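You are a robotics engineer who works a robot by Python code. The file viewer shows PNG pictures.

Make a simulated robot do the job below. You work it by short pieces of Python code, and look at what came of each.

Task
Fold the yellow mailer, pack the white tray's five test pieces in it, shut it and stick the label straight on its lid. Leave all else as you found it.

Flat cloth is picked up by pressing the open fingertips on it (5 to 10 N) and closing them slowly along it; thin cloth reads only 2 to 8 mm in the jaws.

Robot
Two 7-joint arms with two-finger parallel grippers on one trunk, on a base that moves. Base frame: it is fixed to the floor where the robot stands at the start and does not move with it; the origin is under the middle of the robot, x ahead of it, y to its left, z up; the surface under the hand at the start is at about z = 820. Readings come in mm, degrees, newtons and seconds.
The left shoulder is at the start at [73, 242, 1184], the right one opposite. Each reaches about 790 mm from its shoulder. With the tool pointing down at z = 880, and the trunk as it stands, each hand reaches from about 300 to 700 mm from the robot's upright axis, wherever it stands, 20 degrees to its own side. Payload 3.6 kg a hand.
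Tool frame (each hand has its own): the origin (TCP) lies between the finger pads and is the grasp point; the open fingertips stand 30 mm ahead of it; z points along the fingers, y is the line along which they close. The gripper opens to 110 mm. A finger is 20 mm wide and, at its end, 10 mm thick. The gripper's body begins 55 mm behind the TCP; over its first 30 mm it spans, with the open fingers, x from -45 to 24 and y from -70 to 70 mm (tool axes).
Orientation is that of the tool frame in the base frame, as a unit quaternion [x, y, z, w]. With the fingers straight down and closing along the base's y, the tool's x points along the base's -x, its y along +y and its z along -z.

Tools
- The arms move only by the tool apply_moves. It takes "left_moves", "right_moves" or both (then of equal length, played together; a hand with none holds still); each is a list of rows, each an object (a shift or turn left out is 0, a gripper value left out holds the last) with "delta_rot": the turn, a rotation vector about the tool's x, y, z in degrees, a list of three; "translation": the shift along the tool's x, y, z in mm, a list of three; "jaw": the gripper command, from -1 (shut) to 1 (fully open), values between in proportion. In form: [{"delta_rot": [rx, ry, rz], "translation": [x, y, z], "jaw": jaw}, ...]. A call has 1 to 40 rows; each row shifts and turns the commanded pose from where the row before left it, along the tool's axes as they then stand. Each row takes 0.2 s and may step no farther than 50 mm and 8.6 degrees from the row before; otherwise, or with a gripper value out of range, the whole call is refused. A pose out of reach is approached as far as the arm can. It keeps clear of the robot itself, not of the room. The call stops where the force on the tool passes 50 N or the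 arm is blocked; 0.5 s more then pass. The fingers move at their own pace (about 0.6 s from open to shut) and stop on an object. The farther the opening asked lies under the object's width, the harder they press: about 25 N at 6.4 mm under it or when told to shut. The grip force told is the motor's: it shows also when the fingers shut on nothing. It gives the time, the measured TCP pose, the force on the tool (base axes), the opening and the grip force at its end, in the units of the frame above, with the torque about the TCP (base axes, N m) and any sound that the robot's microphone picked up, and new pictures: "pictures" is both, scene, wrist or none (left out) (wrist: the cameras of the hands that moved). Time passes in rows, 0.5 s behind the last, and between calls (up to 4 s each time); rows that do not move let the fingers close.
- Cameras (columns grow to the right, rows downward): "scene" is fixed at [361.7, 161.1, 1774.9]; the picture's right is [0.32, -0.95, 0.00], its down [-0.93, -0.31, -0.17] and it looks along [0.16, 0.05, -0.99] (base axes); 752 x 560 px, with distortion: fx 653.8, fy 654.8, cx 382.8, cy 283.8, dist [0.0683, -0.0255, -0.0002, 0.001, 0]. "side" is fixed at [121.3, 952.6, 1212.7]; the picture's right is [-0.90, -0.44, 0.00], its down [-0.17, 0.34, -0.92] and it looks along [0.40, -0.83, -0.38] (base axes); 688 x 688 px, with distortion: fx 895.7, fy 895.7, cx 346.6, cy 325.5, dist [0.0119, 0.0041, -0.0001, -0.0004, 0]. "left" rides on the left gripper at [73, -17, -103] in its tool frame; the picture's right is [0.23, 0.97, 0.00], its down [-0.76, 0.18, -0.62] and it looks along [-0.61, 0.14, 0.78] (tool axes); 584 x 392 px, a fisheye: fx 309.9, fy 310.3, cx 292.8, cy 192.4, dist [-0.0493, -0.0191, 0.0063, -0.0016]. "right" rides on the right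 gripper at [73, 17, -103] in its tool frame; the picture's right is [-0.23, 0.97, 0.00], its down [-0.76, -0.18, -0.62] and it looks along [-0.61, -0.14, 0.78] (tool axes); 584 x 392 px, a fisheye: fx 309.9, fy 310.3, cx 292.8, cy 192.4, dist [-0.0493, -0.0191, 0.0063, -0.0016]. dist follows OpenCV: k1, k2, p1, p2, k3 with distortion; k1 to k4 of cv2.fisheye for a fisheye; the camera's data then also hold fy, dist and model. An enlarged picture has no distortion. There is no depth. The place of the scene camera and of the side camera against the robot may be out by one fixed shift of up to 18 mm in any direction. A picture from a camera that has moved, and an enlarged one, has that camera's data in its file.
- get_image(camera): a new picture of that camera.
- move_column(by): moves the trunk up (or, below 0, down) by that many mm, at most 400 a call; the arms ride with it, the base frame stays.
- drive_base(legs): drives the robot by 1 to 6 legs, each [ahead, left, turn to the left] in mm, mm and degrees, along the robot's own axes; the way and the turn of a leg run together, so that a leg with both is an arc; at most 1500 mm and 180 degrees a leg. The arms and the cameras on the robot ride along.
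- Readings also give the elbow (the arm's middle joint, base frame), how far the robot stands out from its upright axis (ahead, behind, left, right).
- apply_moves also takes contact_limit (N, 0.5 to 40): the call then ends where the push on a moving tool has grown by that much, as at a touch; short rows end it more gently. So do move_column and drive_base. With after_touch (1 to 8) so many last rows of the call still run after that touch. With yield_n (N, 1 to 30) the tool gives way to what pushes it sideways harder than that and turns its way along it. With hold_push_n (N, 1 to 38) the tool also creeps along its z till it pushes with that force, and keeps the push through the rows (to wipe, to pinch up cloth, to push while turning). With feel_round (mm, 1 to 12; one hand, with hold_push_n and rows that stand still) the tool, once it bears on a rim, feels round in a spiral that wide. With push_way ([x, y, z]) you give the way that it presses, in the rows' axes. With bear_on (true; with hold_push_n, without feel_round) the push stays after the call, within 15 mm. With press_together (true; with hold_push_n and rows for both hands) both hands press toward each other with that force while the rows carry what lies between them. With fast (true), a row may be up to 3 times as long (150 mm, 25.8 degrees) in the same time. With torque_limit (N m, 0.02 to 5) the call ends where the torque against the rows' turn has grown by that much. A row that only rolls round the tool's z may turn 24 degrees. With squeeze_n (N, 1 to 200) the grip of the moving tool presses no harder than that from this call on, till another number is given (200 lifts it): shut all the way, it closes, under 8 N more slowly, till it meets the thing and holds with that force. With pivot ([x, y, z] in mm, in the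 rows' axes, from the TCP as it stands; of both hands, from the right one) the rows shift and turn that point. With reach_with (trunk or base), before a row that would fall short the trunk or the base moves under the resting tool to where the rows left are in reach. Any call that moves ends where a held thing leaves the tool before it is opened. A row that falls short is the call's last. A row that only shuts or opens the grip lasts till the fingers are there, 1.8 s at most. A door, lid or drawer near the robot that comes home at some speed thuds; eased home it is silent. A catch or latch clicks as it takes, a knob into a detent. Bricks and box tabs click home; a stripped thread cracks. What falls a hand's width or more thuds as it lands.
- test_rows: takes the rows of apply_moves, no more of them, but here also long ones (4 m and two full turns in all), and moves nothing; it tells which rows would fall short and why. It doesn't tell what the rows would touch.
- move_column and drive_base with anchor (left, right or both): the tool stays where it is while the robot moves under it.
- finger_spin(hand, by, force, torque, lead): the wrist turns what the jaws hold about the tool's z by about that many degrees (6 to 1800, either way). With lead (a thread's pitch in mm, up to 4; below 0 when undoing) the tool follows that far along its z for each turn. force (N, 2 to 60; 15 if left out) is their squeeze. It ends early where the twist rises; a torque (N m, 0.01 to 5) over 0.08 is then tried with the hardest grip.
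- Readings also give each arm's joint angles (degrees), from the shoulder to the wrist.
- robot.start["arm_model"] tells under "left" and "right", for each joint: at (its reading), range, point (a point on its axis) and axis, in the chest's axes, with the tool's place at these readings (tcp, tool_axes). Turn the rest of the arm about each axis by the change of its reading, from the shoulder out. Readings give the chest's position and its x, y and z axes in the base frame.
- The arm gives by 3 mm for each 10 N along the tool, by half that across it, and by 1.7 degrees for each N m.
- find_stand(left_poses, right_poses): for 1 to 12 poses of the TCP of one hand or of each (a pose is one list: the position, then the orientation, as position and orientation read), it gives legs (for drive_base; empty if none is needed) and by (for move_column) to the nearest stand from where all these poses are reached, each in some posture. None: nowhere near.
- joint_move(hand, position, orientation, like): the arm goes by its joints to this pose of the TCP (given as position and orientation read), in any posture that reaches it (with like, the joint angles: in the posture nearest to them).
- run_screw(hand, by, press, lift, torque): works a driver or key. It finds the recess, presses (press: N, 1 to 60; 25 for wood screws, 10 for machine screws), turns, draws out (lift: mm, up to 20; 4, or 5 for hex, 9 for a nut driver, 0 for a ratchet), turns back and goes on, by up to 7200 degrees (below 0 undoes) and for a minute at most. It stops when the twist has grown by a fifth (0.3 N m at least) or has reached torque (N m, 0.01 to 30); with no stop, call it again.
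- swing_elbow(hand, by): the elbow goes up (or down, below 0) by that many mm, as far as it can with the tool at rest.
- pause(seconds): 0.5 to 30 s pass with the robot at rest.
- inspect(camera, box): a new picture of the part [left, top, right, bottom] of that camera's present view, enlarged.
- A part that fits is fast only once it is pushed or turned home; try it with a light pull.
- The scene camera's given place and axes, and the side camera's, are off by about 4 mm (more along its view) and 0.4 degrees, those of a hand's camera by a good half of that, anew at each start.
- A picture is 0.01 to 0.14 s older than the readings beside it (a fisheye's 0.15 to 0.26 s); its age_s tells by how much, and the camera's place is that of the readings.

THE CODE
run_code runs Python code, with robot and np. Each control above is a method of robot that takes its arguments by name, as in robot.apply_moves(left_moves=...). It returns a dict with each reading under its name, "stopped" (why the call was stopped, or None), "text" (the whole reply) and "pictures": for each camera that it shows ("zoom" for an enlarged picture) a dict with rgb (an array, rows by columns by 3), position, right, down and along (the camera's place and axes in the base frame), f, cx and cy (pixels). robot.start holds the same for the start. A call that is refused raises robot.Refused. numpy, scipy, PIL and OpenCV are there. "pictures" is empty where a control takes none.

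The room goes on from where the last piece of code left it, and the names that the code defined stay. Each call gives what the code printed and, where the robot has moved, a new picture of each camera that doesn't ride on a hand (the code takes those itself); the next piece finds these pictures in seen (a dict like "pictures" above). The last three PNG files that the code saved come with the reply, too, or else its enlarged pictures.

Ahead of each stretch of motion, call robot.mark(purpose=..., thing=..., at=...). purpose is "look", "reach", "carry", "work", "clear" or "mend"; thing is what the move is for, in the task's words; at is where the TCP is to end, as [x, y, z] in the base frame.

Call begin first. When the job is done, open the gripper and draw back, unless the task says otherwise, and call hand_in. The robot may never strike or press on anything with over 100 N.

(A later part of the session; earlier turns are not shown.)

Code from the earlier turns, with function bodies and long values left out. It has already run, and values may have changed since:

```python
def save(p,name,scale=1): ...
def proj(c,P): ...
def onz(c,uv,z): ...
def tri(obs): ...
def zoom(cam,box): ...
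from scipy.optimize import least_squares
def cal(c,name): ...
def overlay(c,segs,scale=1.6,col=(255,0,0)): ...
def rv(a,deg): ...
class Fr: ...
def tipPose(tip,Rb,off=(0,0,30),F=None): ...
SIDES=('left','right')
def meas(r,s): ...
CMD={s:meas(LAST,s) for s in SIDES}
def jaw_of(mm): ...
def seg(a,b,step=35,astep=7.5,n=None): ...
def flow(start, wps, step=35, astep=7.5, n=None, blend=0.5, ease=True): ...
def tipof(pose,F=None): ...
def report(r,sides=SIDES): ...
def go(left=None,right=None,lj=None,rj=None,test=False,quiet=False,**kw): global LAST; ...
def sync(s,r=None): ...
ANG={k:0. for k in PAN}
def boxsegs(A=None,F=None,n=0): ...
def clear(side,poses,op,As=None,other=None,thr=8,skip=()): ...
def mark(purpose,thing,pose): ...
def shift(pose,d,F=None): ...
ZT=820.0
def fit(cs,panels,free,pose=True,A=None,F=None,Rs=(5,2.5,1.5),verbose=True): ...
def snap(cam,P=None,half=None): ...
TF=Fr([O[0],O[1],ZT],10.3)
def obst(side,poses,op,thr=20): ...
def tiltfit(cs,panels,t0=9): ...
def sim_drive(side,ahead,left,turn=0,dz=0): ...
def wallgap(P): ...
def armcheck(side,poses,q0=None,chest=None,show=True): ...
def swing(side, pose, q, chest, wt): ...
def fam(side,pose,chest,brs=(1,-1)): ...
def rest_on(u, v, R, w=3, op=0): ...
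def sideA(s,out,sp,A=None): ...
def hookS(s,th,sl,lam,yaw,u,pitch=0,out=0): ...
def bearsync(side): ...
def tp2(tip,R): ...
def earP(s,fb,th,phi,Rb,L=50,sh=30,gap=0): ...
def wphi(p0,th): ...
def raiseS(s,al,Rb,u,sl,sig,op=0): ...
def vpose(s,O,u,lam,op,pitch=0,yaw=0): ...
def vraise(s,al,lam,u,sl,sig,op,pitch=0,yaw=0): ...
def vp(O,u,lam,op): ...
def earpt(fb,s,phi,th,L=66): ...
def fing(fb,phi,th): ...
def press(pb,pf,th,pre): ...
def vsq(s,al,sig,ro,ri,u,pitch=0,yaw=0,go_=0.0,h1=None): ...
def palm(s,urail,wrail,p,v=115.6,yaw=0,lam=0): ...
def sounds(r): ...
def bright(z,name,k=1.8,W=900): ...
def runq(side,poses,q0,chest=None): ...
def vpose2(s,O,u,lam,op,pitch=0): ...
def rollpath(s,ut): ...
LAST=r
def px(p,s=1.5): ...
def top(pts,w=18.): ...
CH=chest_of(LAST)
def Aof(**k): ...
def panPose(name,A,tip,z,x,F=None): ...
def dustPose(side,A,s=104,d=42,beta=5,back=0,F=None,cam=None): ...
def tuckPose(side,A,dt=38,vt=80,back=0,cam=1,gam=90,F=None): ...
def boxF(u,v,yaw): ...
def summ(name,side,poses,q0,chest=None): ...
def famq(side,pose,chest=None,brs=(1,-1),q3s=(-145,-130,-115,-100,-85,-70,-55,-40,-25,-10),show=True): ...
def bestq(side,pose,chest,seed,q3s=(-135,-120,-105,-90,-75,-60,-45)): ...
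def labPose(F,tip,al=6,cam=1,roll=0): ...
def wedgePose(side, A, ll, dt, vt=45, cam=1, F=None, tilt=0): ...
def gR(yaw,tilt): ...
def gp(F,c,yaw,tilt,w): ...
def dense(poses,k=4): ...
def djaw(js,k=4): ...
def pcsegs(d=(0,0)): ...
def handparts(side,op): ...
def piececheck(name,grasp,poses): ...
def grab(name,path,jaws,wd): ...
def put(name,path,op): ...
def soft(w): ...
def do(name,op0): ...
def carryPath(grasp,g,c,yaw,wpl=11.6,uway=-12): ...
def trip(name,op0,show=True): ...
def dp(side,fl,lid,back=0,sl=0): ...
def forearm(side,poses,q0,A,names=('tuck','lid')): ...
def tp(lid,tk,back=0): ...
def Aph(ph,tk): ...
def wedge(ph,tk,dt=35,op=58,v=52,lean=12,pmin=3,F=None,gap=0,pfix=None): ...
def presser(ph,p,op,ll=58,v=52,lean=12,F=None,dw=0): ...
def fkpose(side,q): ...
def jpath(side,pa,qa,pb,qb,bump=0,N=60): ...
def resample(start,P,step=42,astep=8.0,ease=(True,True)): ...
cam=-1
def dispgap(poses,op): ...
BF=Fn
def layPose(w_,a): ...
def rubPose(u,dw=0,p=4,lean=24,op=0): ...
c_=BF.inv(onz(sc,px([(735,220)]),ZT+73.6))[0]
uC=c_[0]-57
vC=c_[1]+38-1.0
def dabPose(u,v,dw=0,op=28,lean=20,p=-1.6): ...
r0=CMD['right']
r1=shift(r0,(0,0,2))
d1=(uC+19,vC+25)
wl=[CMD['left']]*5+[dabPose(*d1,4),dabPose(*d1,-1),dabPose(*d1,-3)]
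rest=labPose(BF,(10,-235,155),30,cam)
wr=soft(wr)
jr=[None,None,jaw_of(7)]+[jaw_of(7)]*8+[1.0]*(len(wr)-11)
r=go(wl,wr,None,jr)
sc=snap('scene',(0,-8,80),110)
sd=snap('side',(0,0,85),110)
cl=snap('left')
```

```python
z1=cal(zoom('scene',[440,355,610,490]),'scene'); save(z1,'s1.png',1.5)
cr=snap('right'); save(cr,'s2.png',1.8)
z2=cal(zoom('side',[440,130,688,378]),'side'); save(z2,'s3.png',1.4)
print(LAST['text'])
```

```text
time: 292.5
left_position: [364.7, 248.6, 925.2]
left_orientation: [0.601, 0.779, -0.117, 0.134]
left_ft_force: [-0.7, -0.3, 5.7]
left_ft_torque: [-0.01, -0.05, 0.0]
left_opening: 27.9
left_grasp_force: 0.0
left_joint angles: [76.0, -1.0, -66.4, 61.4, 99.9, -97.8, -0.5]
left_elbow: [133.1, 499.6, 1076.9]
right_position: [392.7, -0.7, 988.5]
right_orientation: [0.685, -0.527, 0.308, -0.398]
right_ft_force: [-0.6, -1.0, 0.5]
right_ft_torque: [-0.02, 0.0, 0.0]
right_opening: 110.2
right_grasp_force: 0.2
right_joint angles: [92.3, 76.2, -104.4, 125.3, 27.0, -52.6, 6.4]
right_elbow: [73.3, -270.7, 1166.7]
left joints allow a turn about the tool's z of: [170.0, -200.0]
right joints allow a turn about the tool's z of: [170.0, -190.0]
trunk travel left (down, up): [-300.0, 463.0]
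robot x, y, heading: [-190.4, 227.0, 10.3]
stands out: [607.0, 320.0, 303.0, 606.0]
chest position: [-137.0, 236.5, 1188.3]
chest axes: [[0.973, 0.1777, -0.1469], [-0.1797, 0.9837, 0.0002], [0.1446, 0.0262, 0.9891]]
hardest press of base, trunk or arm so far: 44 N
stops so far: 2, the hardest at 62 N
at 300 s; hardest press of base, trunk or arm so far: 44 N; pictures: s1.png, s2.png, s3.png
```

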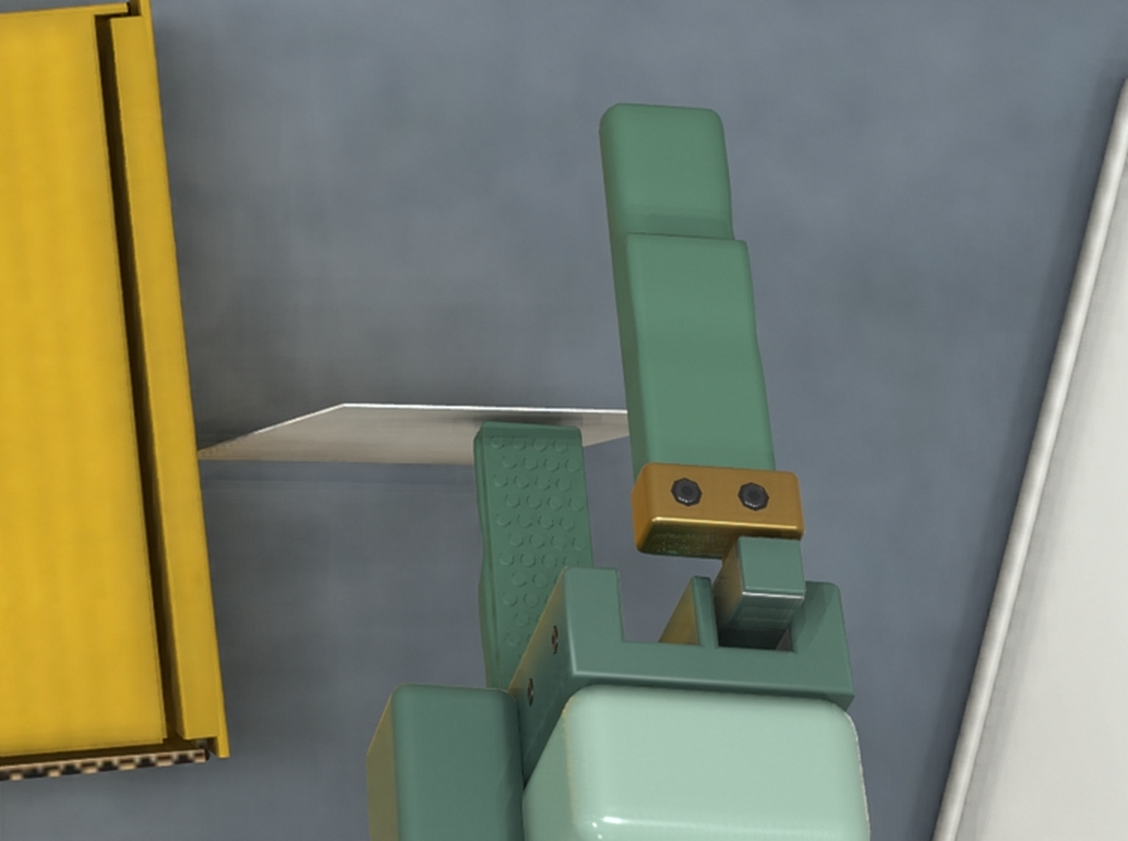

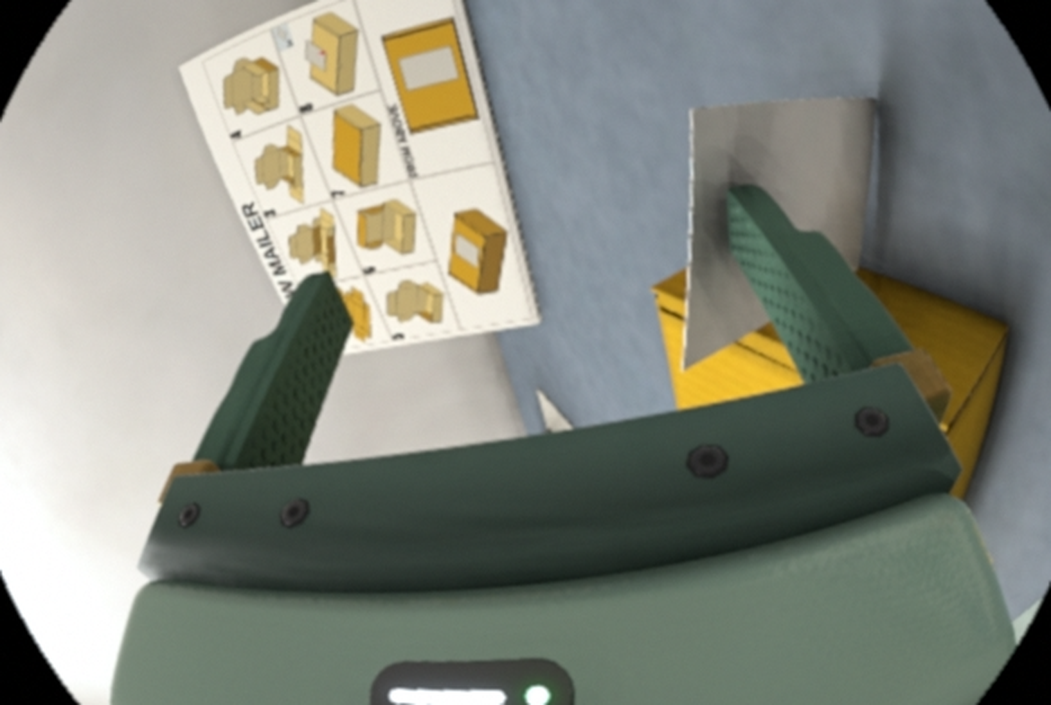

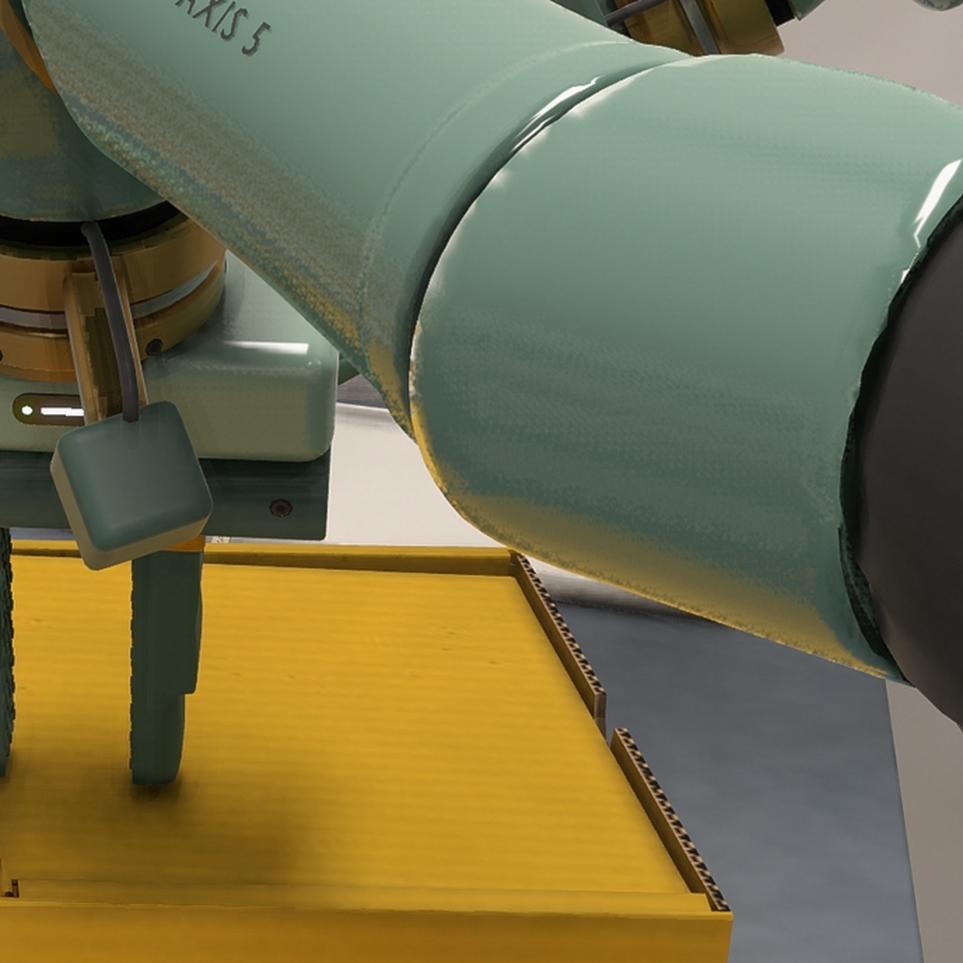

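```python
m=meas(LAST,'right')
P,e=tri([(z1,px((344,404))),(cr,px((684,370),1.8))]); print('top left',BF.inv(P).round(1),np.round(e,1),'tool',((P-m[0])@m[1]).round(1))
print('lower pad tip',BF.inv(m[0]+m[1]@np.array([0,55,30])).round(1),'upper',BF.inv(m[0]+m[1]@np.array([0,-55,30])).round(1))
for w_ in (0,5,10): print(w_,BF.inv(onz(cr,px([(875,98)],1.8),ZT+w_)).round(1),BF.inv(onz(z1,px([(200,458)]),ZT+w_)).round(1))
z3=cal(zoom('right',[340,20,540,220]),'right'); save(z3,'s2.png',1.8)
z4=cal(zoom('scene',[455,385,565,467]),'scene'); save(z4,'s1.png',1.5)
```

```text
top left [ -19.  -192.9  122.1] [1.7 1.7] tool [-42.2  40.7  22.1]
lower pad tip [ -19.1 -235.2  105.9] upper [  35.2 -234.8  201.5]
0 [[ -16.1 -251.7    0. ]] [[ -34.6 -181.8    0. ]]
5 [[ -18.6 -253.1    5. ]] [[ -34.4 -181.1    5. ]]
10 [[ -21.1 -254.4   10. ]] [[ -34.2 -180.5   10. ]]
at 300 s; hardest press of base, trunk or arm so far: 44 N; pictures: s2.png, s1.png
```

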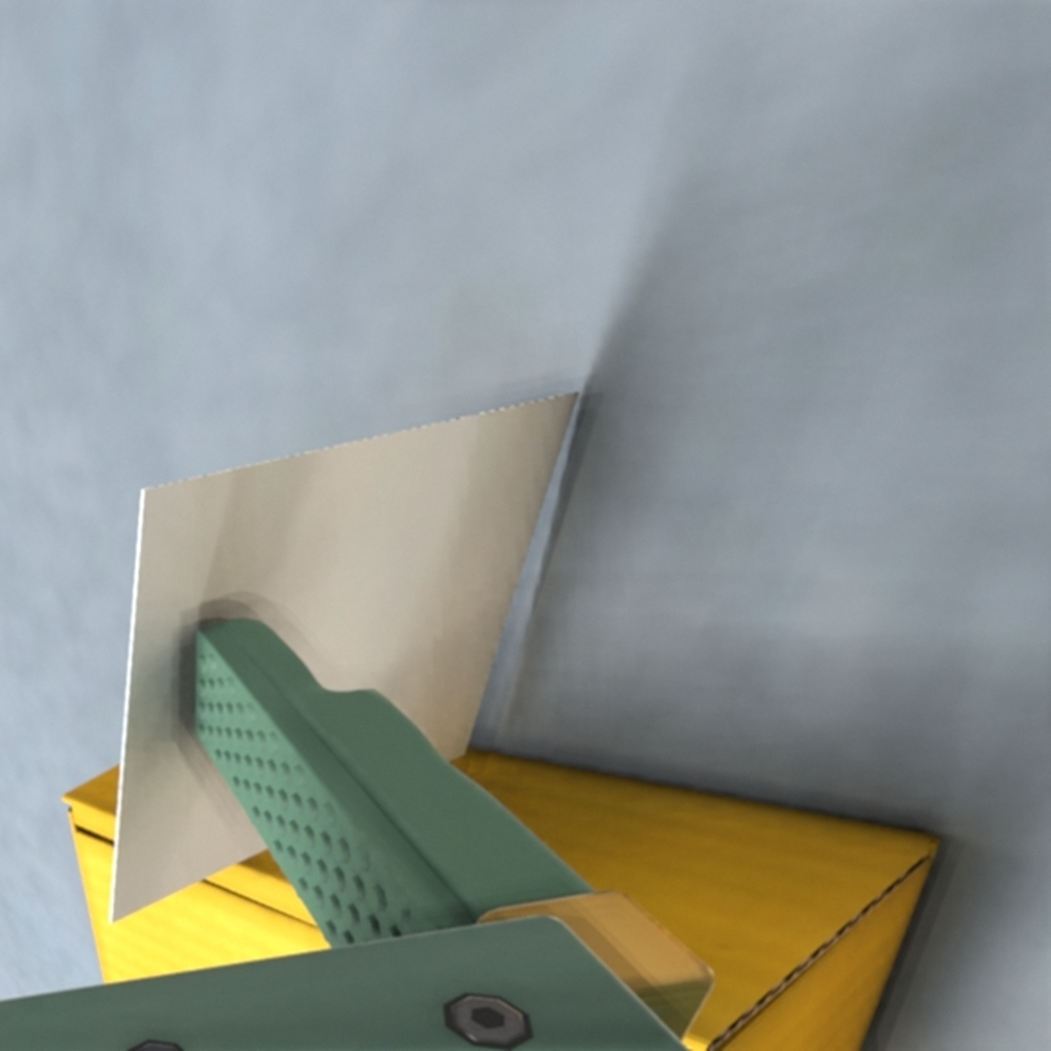

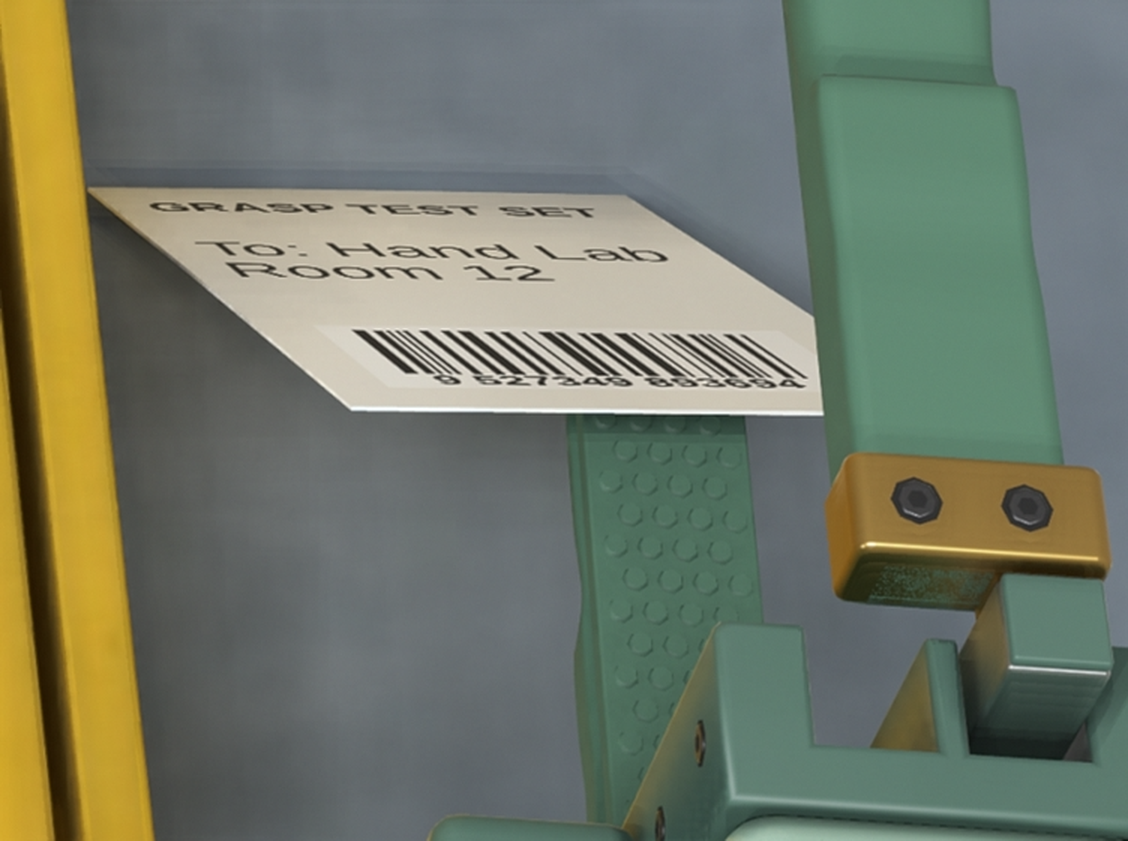

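```python
sc=snap('scene'); sd=snap('side'); cl=snap('left'); cr=snap('right')
BFold=BF
guess=Fr(BFold.P((-33,-52,0)),BFold.yaw+8)
print(ANG)
F1,A1=fit([sc,sd,cl],['front','back','outL','outR'],[],F=guess,Rs=(10,6,3,1.5))
print(TF.R.T@(F1.o-TF.o),F1.yaw, BFold.R.T@(F1.o-BFold.o))
overlay(sc,boxsegs(ANG,F1),1.6).save('a.png'); overlay(sd,boxsegs(ANG,F1),1.5).save('b.png'); save(cr,'c.png',1.6)
```

```text
{'base': 0.0, 'front': np.float64(89.82622913867971), 'back': np.float64(90.5), 'lid': 90.5, 'tuck': 89, 'dustL': 89, 'earFL': 90, 'earBL': 90, 'outL': 90, 'spL': 84, 'inL': 96, 'dustR': 87, 'earFR': 90, 'earBR': 90, 'outR': 90, 'spR': 85, 'inR': 95}
fit n {'front': 96, 'back': 0, 'outL': 30, 'outR': 28} med 0.81 d [1.87 4.29 1.11] {} yaw 23.71
[-23.90872353   9.43459746   0.        ] 23.712989223165906 [-31.74411672 -47.48816687   0.        ]
at 300 s; hardest press of base, trunk or arm so far: 44 N; pictures: a.png, b.png, c.png
```

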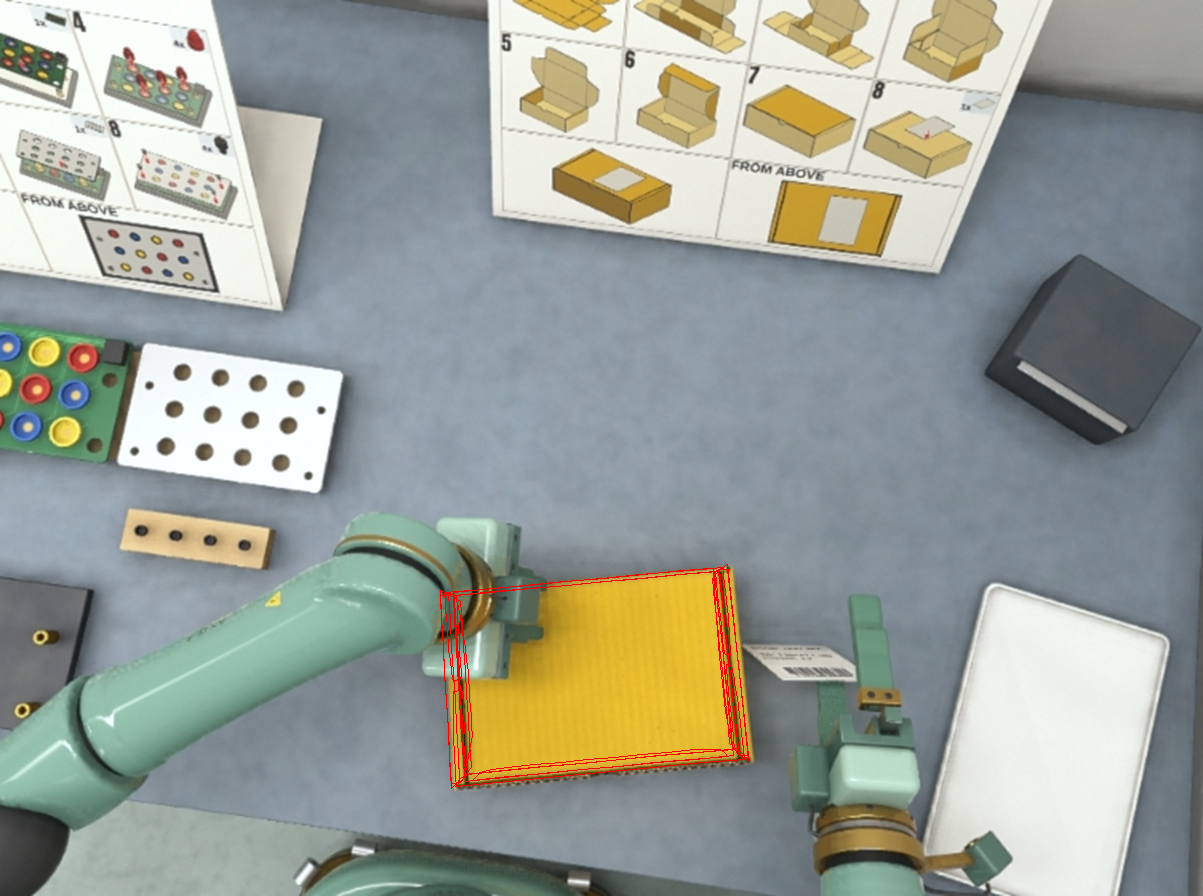

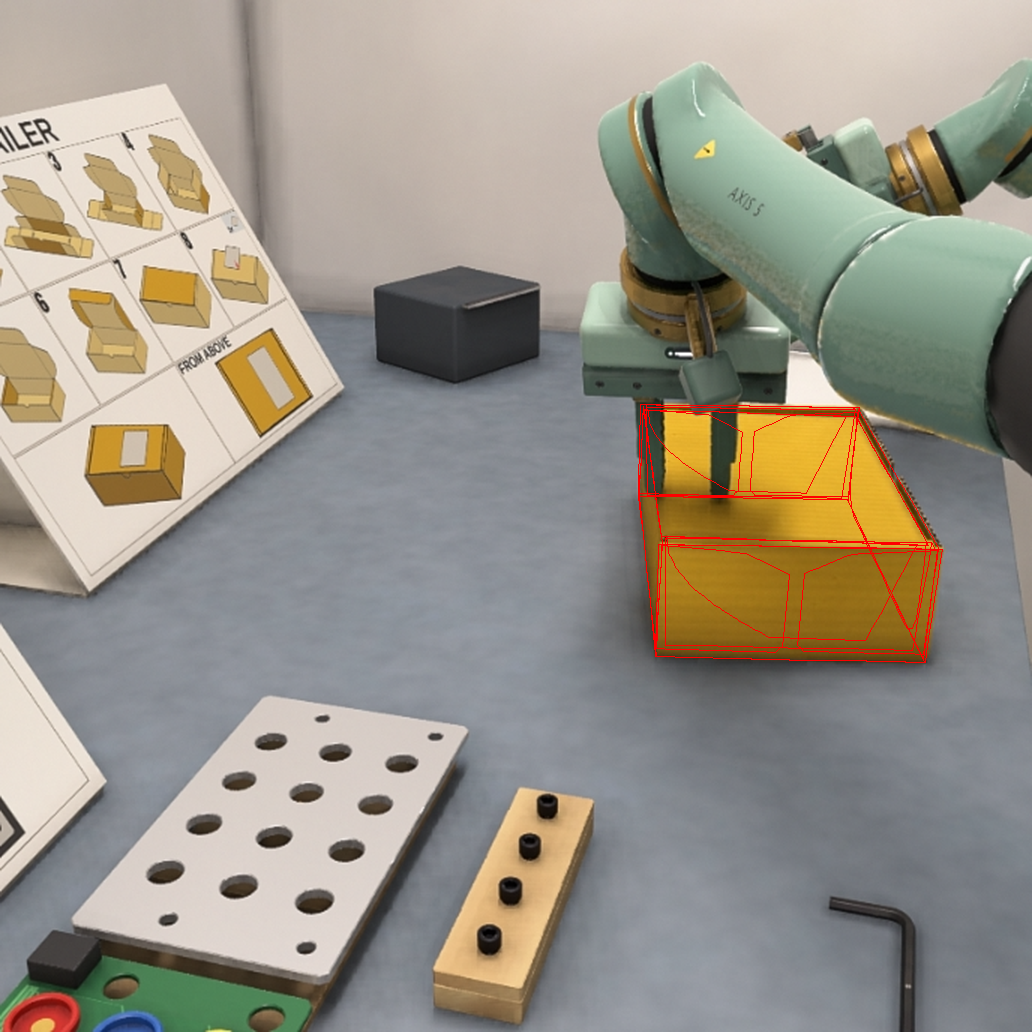

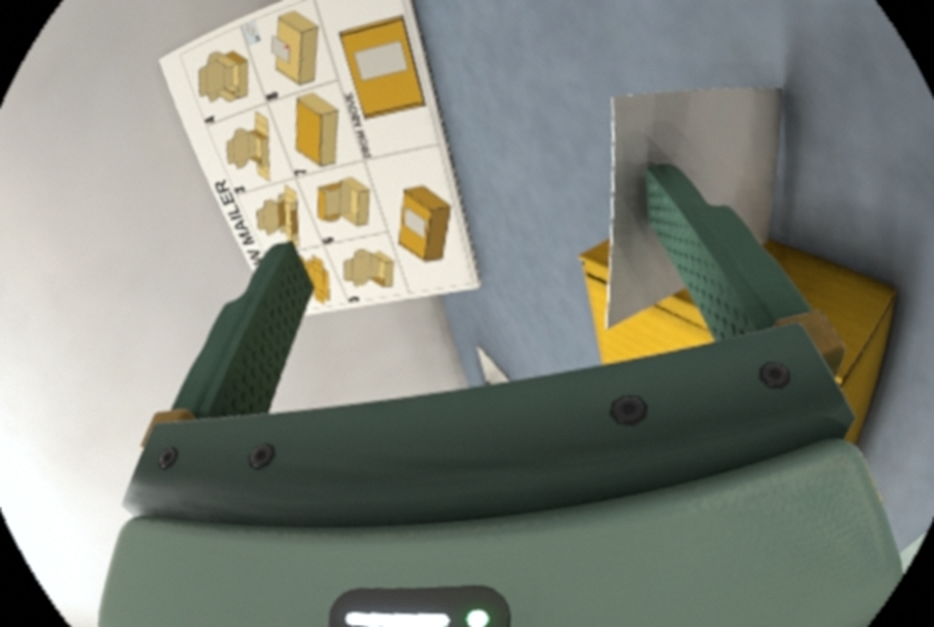

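```python
BF=F1
print(LAST['text'][:2500])
print([k for k in LAST.keys()])
print(robot.start['text'][:3000])
ims=[snap('right') for i in range(6)]
W=np.hstack([c['rgb'][20:240,340:520] for c in ims]); save(W,'a.png',1.4)
z=cal(zoom('scene',[440,370,580,474]),'scene'); save(z,'b.png',1.3)
```

```text
time: 292.5
left_position: [364.7, 248.6, 925.2]
left_orientation: [0.601, 0.779, -0.117, 0.134]
left_ft_force: [-0.7, -0.3, 5.7]
left_ft_torque: [-0.01, -0.05, 0.0]
left_opening: 27.9
left_grasp_force: 0.0
left_joint angles: [76.0, -1.0, -66.4, 61.4, 99.9, -97.8, -0.5]
left_elbow: [133.1, 499.6, 1076.9]
right_position: [392.7, -0.7, 988.5]
right_orientation: [0.685, -0.527, 0.308, -0.398]
right_ft_force: [-0.6, -1.0, 0.5]
right_ft_torque: [-0.02, 0.0, 0.0]
right_opening: 110.2
right_grasp_force: 0.2
right_joint angles: [92.3, 76.2, -104.4, 125.3, 27.0, -52.6, 6.4]
right_elbow: [73.3, -270.7, 1166.7]
left joints allow a turn about the tool's z of: [170.0, -200.0]
right joints allow a turn about the tool's z of: [170.0, -190.0]
trunk travel left (down, up): [-300.0, 463.0]
robot x, y, heading: [-190.4, 227.0, 10.3]
stands out: [607.0, 320.0, 303.0, 606.0]
chest position: [-137.0, 236.5, 1188.3]
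chest axes: [[0.973, 0.1777, -0.1469], [-0.1797, 0.9837, 0.0002], [0.1446, 0.0262, 0.9891]]
hardest press of base, trunk or arm so far: 44 N
stops so far: 2, the hardest at 62 N
['stopped', 'text', 'time', 'left_position', 'left_orientation', 'left_ft_force', 'left_ft_torque', 'left_opening', 'left_grasp_force', 'left_joint angles', 'left_elbow', 'right_position', 'right_orientation', 'right_ft_force', 'right_ft_torque', 'right_opening', 'right_grasp_force', 'right_joint angles', 'right_elbow', "left joints allow a turn about the tool's z of", "right joints allow a turn about the tool's z of", 'trunk travel left (down, up)', 'robot x, y, heading', 'stands out', 'chest position', 'chest axes', 'hardest press of base, trunk or arm so far', 'stops so far', 'pictures']
time: 0.0
left_position: [419.4, 420.2, 961.8]
left_orientation: [0.001, 1.0, 0.0, 0.001]
left_ft_force: [0.1, -0.5, 0.9]
left_ft_torque: [0.03, -0.03, 0.03]
left_opening: 110.0
left_grasp_force: 0.0
left_joint angles: [45.9, 73.2, -34.2, 110.5, 121.3, -122.4, 71.8]
left_elbow: [159.7, 535.0, 1114.7]
right_position: [410.8, 24.7, 1015.0]
right_orientation: [0.001, 1.0, 0.0, 0.0]
right_ft_force: [0.0, 0.3, 0.8]
right_ft_torque: [-0.01, 0.02, 0.0]
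right_opening: 109.7
right_grasp_force: 0.0
right_joint angles: [110.6, 8.8, -99.0, 100.1, -108.9, 97.2, -120.0]
right_elbow: [380.2, -261.7, 1244.4]
trunk travel left (down, up): [-300.0, 463.0]
robot x, y, heading: [0.5, -2.0, 0.1]
stands out: [474.0, 284.0, 608.0, 315.0]
chest position: [54.0, 0.8, 1186.7]
chest axes: [[0.989, 0.0, -0.1479], [0.0, 1.0, -0.0002], [0.1479, 0.0002, 0.989]]
at 300 s; hardest press of base, trunk or arm so far: 44 N; pictures: a.png, b.png
```

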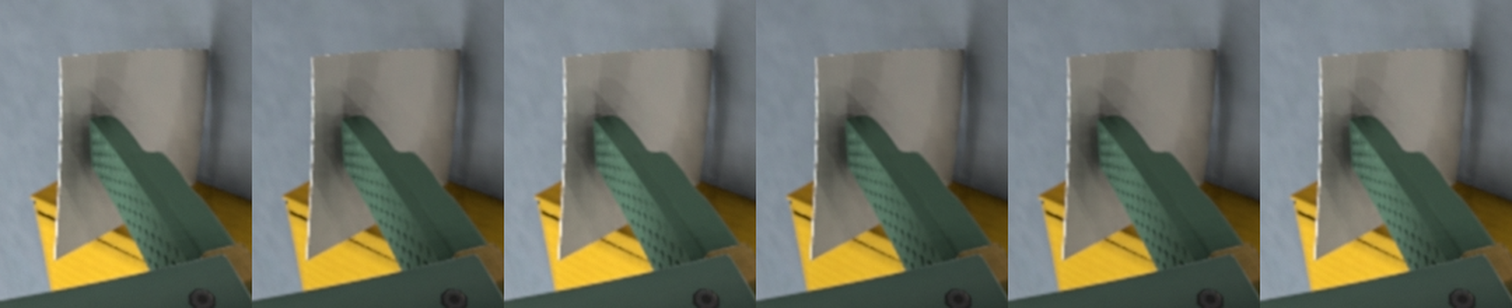

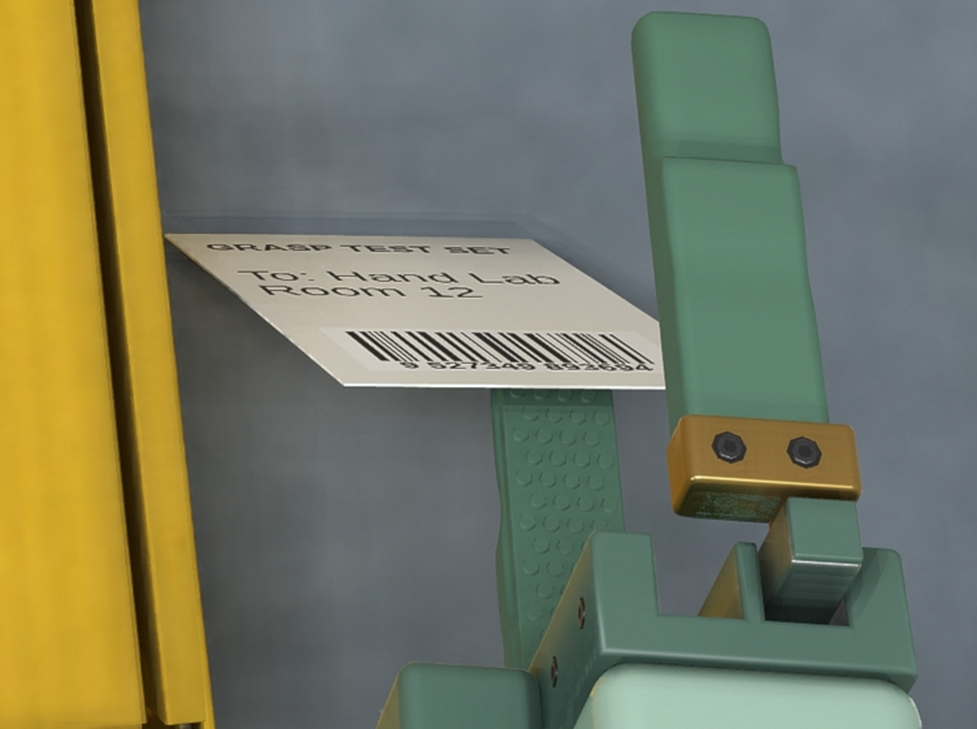

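```python
zr=cal(zoom('right',[330,30,520,230]),'right'); save(zr,'a.png',1.6); print(zr['rgb'].shape)
cr=snap('right')
obs={'TL':[(z,px((344,385.5),1.3)),(cr,px((607,328),1.6))],'BR':[(z,px((531,239),1.3)),(cr,px((782,88),1.6))]}
mR=meas(LAST,'right')
for k,o in obs.items():
    P,e=tri(o); print(k,BFold.inv(P).round(1),np.round(e,1),'tool',((P-mR[0])@mR[1]).round(1))
print('pad edge',BFold.inv(mR[0]+mR[1]@np.array([0,55,30.])).round(1))
cl=snap('left'); save(cl,'b.png',1.6)
```

```text
(584, 584, 3)
TL [ -23.2 -194.3  124. ] [1. 1.] tool [-40.8  41.1  17.5]
BR [  -1.2 -249.8  -24.6] [7. 7.] tool [ 14.4 159.7 110. ]
pad edge [ -19.1 -235.2  105.9]
at 300 s; hardest press of base, trunk or arm so far: 44 N; pictures: a.png, b.png
```

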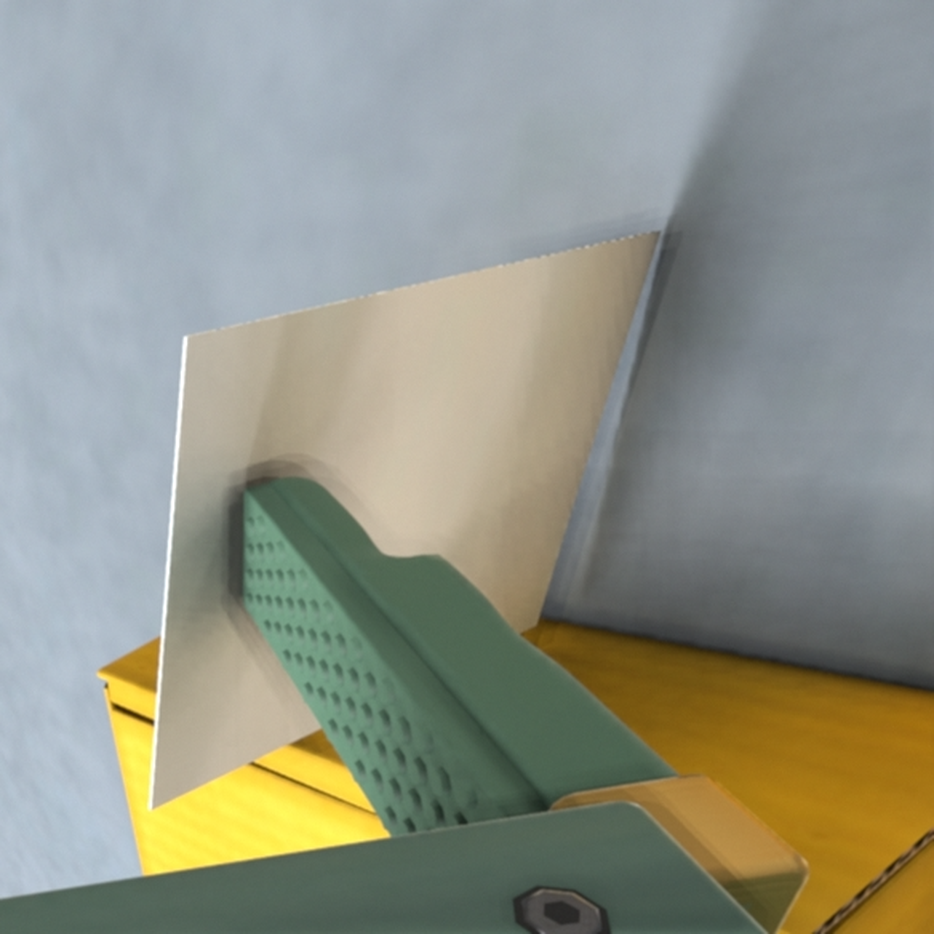

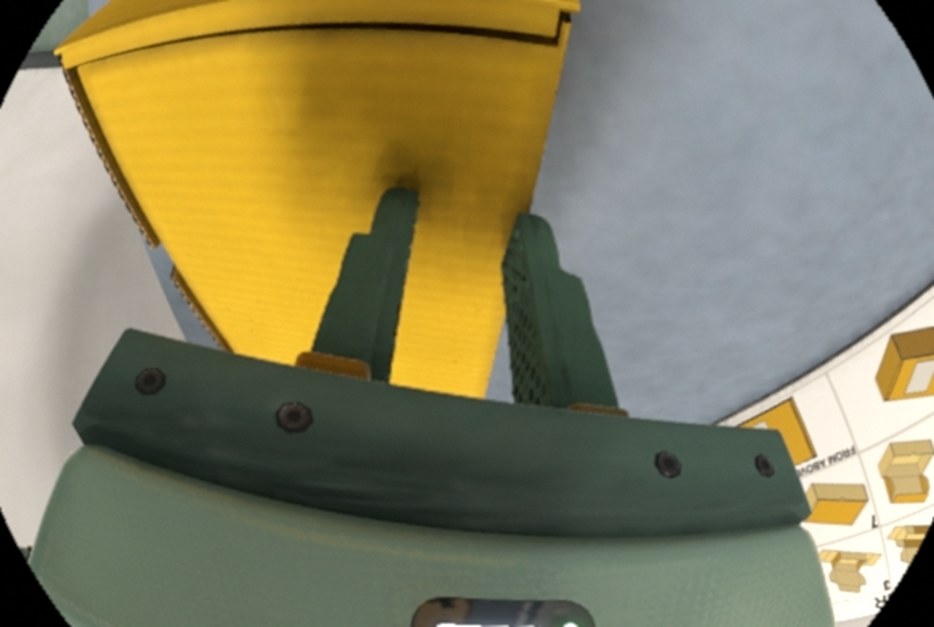

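```python
from scipy.spatial.transform import Rotation as Rot
LC={'TL':(0,38),'TR':(0,-38),'BL':(114,38),'BR':(114,-38)}
def fitlab(obs,contact=True):
    E=BFold.inv(mR[0]+mR[1]@np.array([0,55,30.]))
    def pts(x):
        R=Rot.from_euler('zyx',x[:3],degrees=True).as_matrix()
        R=rv([0,0,1],x[0])@rv([0,1,0],x[1])@rv([0,0,1],x[2])
        return {k:E+R@np.array([v[0]-x[3],v[1]-x[4],x[5]]) for k,v in LC.items()}
    def f(x):
        P=pts(x); out=[]
        for k,c,uv in obs: out+=list((proj(c,BFold.P(P[k]))[0]-uv)*np.linalg.norm(BFold.P(P[k])-c['position'])/c['f'])
        return np.r_[out,x[5]*0.5,x[0]*0.05]
    s=least_squares(f,[0,85,0,15,0,0]); print('yaw,pitch,inplane,tab,lat,off',s.x.round(1),'res',np.abs(s.fun).max().round(2)); print({k:v.round(1) for k,v in pts(s.x).items()})
oR=[('TR',zr,px((186,337),1.6)),('TL',zr,px((151,809),1.6)),('BR',zr,px((660,231),1.6))]
oS=[('TL',z,px((344,385.5),1.3)),('BL',z,px((166,235),1.3)),('BR',z,px((531,239),1.3))]
fitlab(oR); fitlab(oS); fitlab(oR+oS)
print(z.get('age_s'),zr.get('age_s'),cr.get('age_s'))
```

```text
yaw,pitch,inplane,tab,lat,off [ 1.2 88.9  9.  10.9 -5.4 -1.6] res 0.78
{'TL': array([ -21.9, -194. ,  123.4]), 'TR': array([ -20.1, -269.1,  111.5]), 'BL': array([ -20.2, -176.1,   10.8]), 'BR': array([ -18.4, -251.2,   -1. ])}
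yaw,pitch,inplane,tab,lat,off [ 1.3 77.8  9.3 11.4 -5.9 -0.1] res 0.09
{'TL': array([ -24. , -193.8,  123.8]), 'TR': array([ -19.8, -268.7,  111.8]), 'BL': array([  -0.6, -174.8,   13.8]), 'BR': array([   3.6, -249.8,    1.8])}
yaw,pitch,inplane,tab,lat,off [-3.2 83.7  9.   5.9 -5.5 -0.9] res 12.87
{'TL': array([ -19. , -193. ,  118.3]), 'TR': array([ -21.9, -268.1,  106.6]), 'BL': array([  -5.8, -176. ,    6.4]), 'BR': array([  -8.6, -251. ,   -5.4])}
0.037 0.251 0.251
at 300 s; hardest press of base, trunk or arm so far: 44 N; pictures: none, as the robot has not moved
```

```python
print(CH, cam)
print(np.round(LIM['right'],0) if 'LIM' in globals() else [j['range'] for j in robot.start['arm_model']['right']['joints']] if 'joints' in robot.start['arm_model']['right'] else robot.start['arm_model']['right'])
print('left tip newBF',tipof(meas(LAST,'left')).round(1),' right',tipof(mR).round(1))
```

```text
(array([-138.5,  237.3, 1187. ]), array([[ 0.9731, -0.1798,  0.1443],
       [ 0.1779,  0.9837,  0.0264],
       [-0.1467,  0.    ,  0.9892]])) -1
{'at': [110.58, 8.84, -99.03, 100.14, -108.9, 97.16, -120.02], 'range': [[-66.0, 170.0], [-23.0, 147.0], [-147.0, 147.0], [2.0, 144.0], [-164.0, 164.0], [-164.0, 164.0], [-172.0, 172.0]], 'point': [[19.4, -173.9, 0.2], [19.4, -242.0, 0.1], [105.9, -256.3, 32.7], [313.7, -261.5, 105.9], [344.1, -169.8, 101.3], [350.3, 23.6, 71.4], [358.4, 23.6, 17.0]], 'axis': [[0.0, -1.0, -0.0002], [0.352, 0.0002, -0.936], [0.9249, -0.1538, 0.3477], [-0.325, 0.1548, 0.9329], [0.0313, 0.9877, -0.153], [-0.6674, 0.4338, -0.6053], [0.1479, 0.0007, -0.989]], 'slides': [False, False, False, False, False, False, False], 'tcp': [378.4, 23.7, -116.6], 'tool_axes': [[-0.989, 0.0003, -0.1479], [0.0002, 1.0, 0.0008], [0.1479, 0.0007, -0.989]]}
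left tip newBF [56.2 41.9 77.1]  right [   9.6 -191.4  153.7]
at 300 s; hardest press of base, trunk or arm so far: 44 N; pictures: none, as the robot has not moved
```

```python
def chestof(r): return (np.array(r['chest position'],float),np.array(r['chest axes'],float).T)
CH=chestof(LAST)
qR=np.array(LAST['right_joint angles']); qL=np.array(LAST['left_joint angles'])
vL=-9.
def mkF(dyaw=0): return Fr(BF.P((0,vL,0)),BF.yaw+dyaw)
def padPose(F,edge,al,op):
    # pose with the lower pad's tip edge at 'edge'
    p=labPose(F,(0,0,0),al,-1); Rb=F.R.T@p[1]; return tipPose(edge,Rb,off=(0,op/2,30),F=F)
print(BF.inv(CMD['right'][0]+CMD['right'][1]@np.array([0,55,30.])))
for dz in (0,30,50,70):
    ch=(CH[0]+[0,0,dz],CH[1]); print('dz',dz)
    for dy in (0,-8):
        FLay=mkF(dy)
        R0=(CMD['right'][0]+[0,0,dz],CMD['right'][1])
        R1=padPose(FLay,(-10,-150,205),72,110)
        R1c=padPose(FLay,(-10,-130,225),72,0)
        lay=[layPose(w,a) for w,a in [(146,6.5),(125,6.5),(110,8),(103,11),(96,15),(90,19),(85,22)]]
        q=summ('tilt','right',flow(R0,[R1,R1c]),qR,ch)
        q=summ('carry','right',flow(R1c,[lay[0]]),q,ch)
        q=summ('lay','right',lay,q,ch)
        q=summ('out','right',seg(lay[-1],shift(lay[-1],(-40,0,10),FLay),n=4),q,ch)
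    L0=(CMD['left'][0]+[0,0,dz],CMD['left'][1])
    for lean in (20,30):
        q=summ('far%d'%lean,'left',flow(L0,[dabPose(38,-34,0,lean=lean)]),qL,ch)
```

```text
[ -15.61754909 -187.40244018  107.36860279]
dz 0
  tilt       right n 8 margin   20 wall   56 table  230 err 0.000 maxstep  19 elbow w 414 end [115.  59. -98. 109. 117. -94. -25.]
  carry      right n10 margin    2 wall   72 table  138 err 0.000 maxstep  17 elbow w 241 end [ 60.  57. -98. 137. -16. -85.  33.]
  lay        right n 7 margin    7 wall  104 table  111 err 0.000 maxstep   6 elbow w 231 end [ 56.  56. -93. 135.  -1. -81.  24.]
  out        right n 4 margin    1 wall   93 table  137 err 0.000 maxstep   2 elbow w 231 end [ 50.  60. -92. 143.  -4. -85.  24.]
  tilt       right n 8 margin   19 wall   55 table  230 err 0.000 maxstep  18 elbow w 413 end [115.  61. -98. 114. 117. -97. -12.]
  carry      right n10 margin    0 wall   80 table  140 err 0.000 maxstep  15 elbow w 233 end [  65.   49. -104.  137.   -4. -107.   42.]
  lay        right n 7 margin    7 wall  133 table  114 err 0.000 maxstep   5 elbow w 217 end [ 58.  49. -96. 135.   7. -99.  34.]
  out        right n 4 margin    2 wall  126 table  140 err 0.000 maxstep   2 elbow w 203 end [  51.   51.  -94.  142.    5. -105.   33.]
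  far20      left  n 4 margin    4 wall  999 table  191 err 0.000 maxstep   8 elbow w 286 end [ 80. -19. -69.  39.  94. -89.   2.]
  far30      left  n 4 margin   13 wall  999 table  185 err 0.000 maxstep   6 elbow w 254 end [ 75. -10. -67.  54.  90. -81.   2.]
dz 30
  tilt       right n 8 margin   20 wall   56 table  257 err 0.000 maxstep  18 elbow w 432 end [111.  60. -99. 110. 112. -90. -26.]
  carry      right n10 margin    5 wall   74 table  138 err 0.000 maxstep  17 elbow w 255 end [ 55.  55. -97. 133. -22. -83.  35.]
  lay        right n 7 margin   11 wall  109 table  111 err 0.000 maxstep   6 elbow w 246 end [ 52.  55. -93. 131.  -7. -78.  25.]
  out        right n 4 margin    6 wall   98 table  137 err 0.000 maxstep   2 elbow w 247 end [ 46.  59. -92. 138. -10. -81.  25.]
  tilt       right n 8 margin   19 wall   55 table  257 err 0.000 maxstep  17 elbow w 431 end [111.  61. -98. 115. 111. -93. -13.]
  carry      right n10 margin    3 wall   81 table  140 err 0.000 maxstep  15 elbow w 246 end [  60.   48. -103.  132.  -10. -104.   43.]
  lay        right n 7 margin   12 wall  137 table  114 err 0.000 maxstep   5 elbow w 232 end [ 54.  48. -96. 130.   1. -96.  34.]
  out        right n 4 margin    7 wall  128 table  140 err 0.000 maxstep   2 elbow w 221 end [  47.   50.  -94.  137.   -1. -101.   33.]
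  far20      left  n 4 margin    3 wall  999 table  219 err 0.000 maxstep  10 elbow w 306 end [ 78. -20. -69.  35.  91. -85.  -2.]
  far30      left  n 4 margin   12 wall  999 table  203 err 0.000 maxstep   7 elbow w 271 end [ 72. -11. -67.  51.  87. -78.  -2.]
dz 50
  tilt       right n 8 margin   20 wall   56 table  275 err 0.000 maxstep  17 elbow w 444 end [ 109.   60. -100.  110.  109.  -87.  -26.]
  carry      right n10 margin    7 wall   75 table  138 err 0.000 maxstep  17 elbow w 264 end [ 52.  54. -97. 129. -26. -82.  36.]
  lay        right n 7 margin   15 wall  113 table  111 err 0.000 maxstep   6 elbow w 257 end [ 49.  54. -92. 127. -10. -76.  26.]
  out        right n 4 margin   10 wall  102 table  137 err 0.000 maxstep   2 elbow w 258 end [ 43.  58. -91. 134. -14. -79.  26.]
  tilt       right n 8 margin   20 wall   56 table  276 err 0.000 maxstep  17 elbow w 442 end [109.  61. -99. 115. 108. -91. -13.]
  carry      right n10 margin    5 wall   81 table  140 err 0.000 maxstep  15 elbow w 255 end [  57.   47. -103.  129.  -14. -102.   43.]
  lay        right n 7 margin   15 wall  140 table  114 err 0.000 maxstep   5 elbow w 243 end [ 51.  47. -96. 127.  -2. -93.  34.]
  out        right n 4 margin   10 wall  131 table  140 err 0.000 maxstep   2 elbow w 233 end [ 45.  50. -94. 134.  -5. -98.  33.]
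  far20      left  n 4 margin    1 wall  999 table  232 err 0.000 maxstep  11 elbow w 320 end [ 76. -22. -69.  30.  90. -82.  -6.]
  far30      left  n 4 margin   11 wall  999 table  216 err 0.000 maxstep   8 elbow w 284 end [ 70. -12. -67.  48.  86. -75.  -5.]
dz 70
  tilt       right n 8 margin   20 wall   56 table  294 err 0.000 maxstep  16 elbow w 456 end [ 107.   60. -100.  110.  106.  -84.  -27.]
  carry      right n10 margin    9 wall   77 table  138 err 0.000 maxstep  17 elbow w 274 end [ 49.  53. -96. 126. -29. -80.  38.]
  lay        right n 7 margin   18 wall  117 table  111 err 0.000 maxstep   6 elbow w 267 end [ 47.  52. -92. 124. -14. -74.  27.]
  out        right n 4 margin   13 wall  106 table  137 err 0.000 maxstep   2 elbow w 269 end [ 41.  56. -91. 131. -17. -77.  27.]
  tilt       right n 8 margin   20 wall   56 table  294 err 0.000 maxstep  16 elbow w 454 end [ 106.   61. -100.  115.  104.  -88.  -14.]
  carry      right n10 margin    7 wall   82 table  140 err 0.000 maxstep  15 elbow w 265 end [  54.   46. -102.  125.  -17.  -99.   44.]
  lay        right n 7 margin   19 wall  143 table  114 err 0.000 maxstep   5 elbow w 254 end [ 49.  46. -96. 123.  -6. -91.  35.]
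  out        right n 4 margin   14 wall  134 table  140 err 0.000 maxstep   2 elbow w 246 end [ 42.  49. -94. 130.  -9. -95.  34.]
  far20      left  n 5 margin   -1 wall  999 table  232 err 0.000 maxstep  11 elbow w 339 end [ 75. -24. -69.  24.  89. -78. -11.]
  far30      left  n 5 margin   10 wall  999 table  217 err 0.000 maxstep   7 elbow w 299 end [ 69. -13. -68.  45.  85. -72.  -8.]
at 300 s; hardest press of base, trunk or arm so far: 44 N; pictures: none, as the robot has not moved
```

```python
mark('mend','label',(CMD['right'][0]+[0,0,45],None))
r=robot.move_column(by=45); LAST=r
for s in SIDES: sync(s,r)
report(r); print(r['chest position'],r['chest axes'],r['robot x, y, heading'])
CH=chestof(r)
cr=snap('right'); save(cr,'a.png',1.5)
```

```text
left tip [ 57.6  42.  117. ] err [0. 0. 0.] 0.0 deg F [0.5 0.3 0.2] T [ 0.03 -0.05  0.01] open 27.8 grip 0.1 q [71.8, -4.3, -59.4, 55.9, 95.6, -101.6, -3.6]
  right tip [  11.1 -190.4  197.3] err [0. 0. 0.] 0.0 deg F [0.  0.1 0. ] T [0.04 0.01 0.03] open 110.2 grip 0.1 q [57.9, 73.6, -66.7, 122.7, 33.9, -55.0, -6.6]
  stopped: None ['time: 301.1', 'hardest press of base, trunk or arm so far: 44 N', 'stops so far: 2, the hardest at 62 N']
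[-150.1, 233.6, 1230.4] [[0.9775, 0.1785, -0.1123], [-0.1797, 0.9837, 0.0001], [0.1105, 0.02, 0.9937]] [-190.3, 227.0, 10.3]
at 301 s; hardest press of base, trunk or arm so far: 44 N; pictures: scene, side, a.png
```

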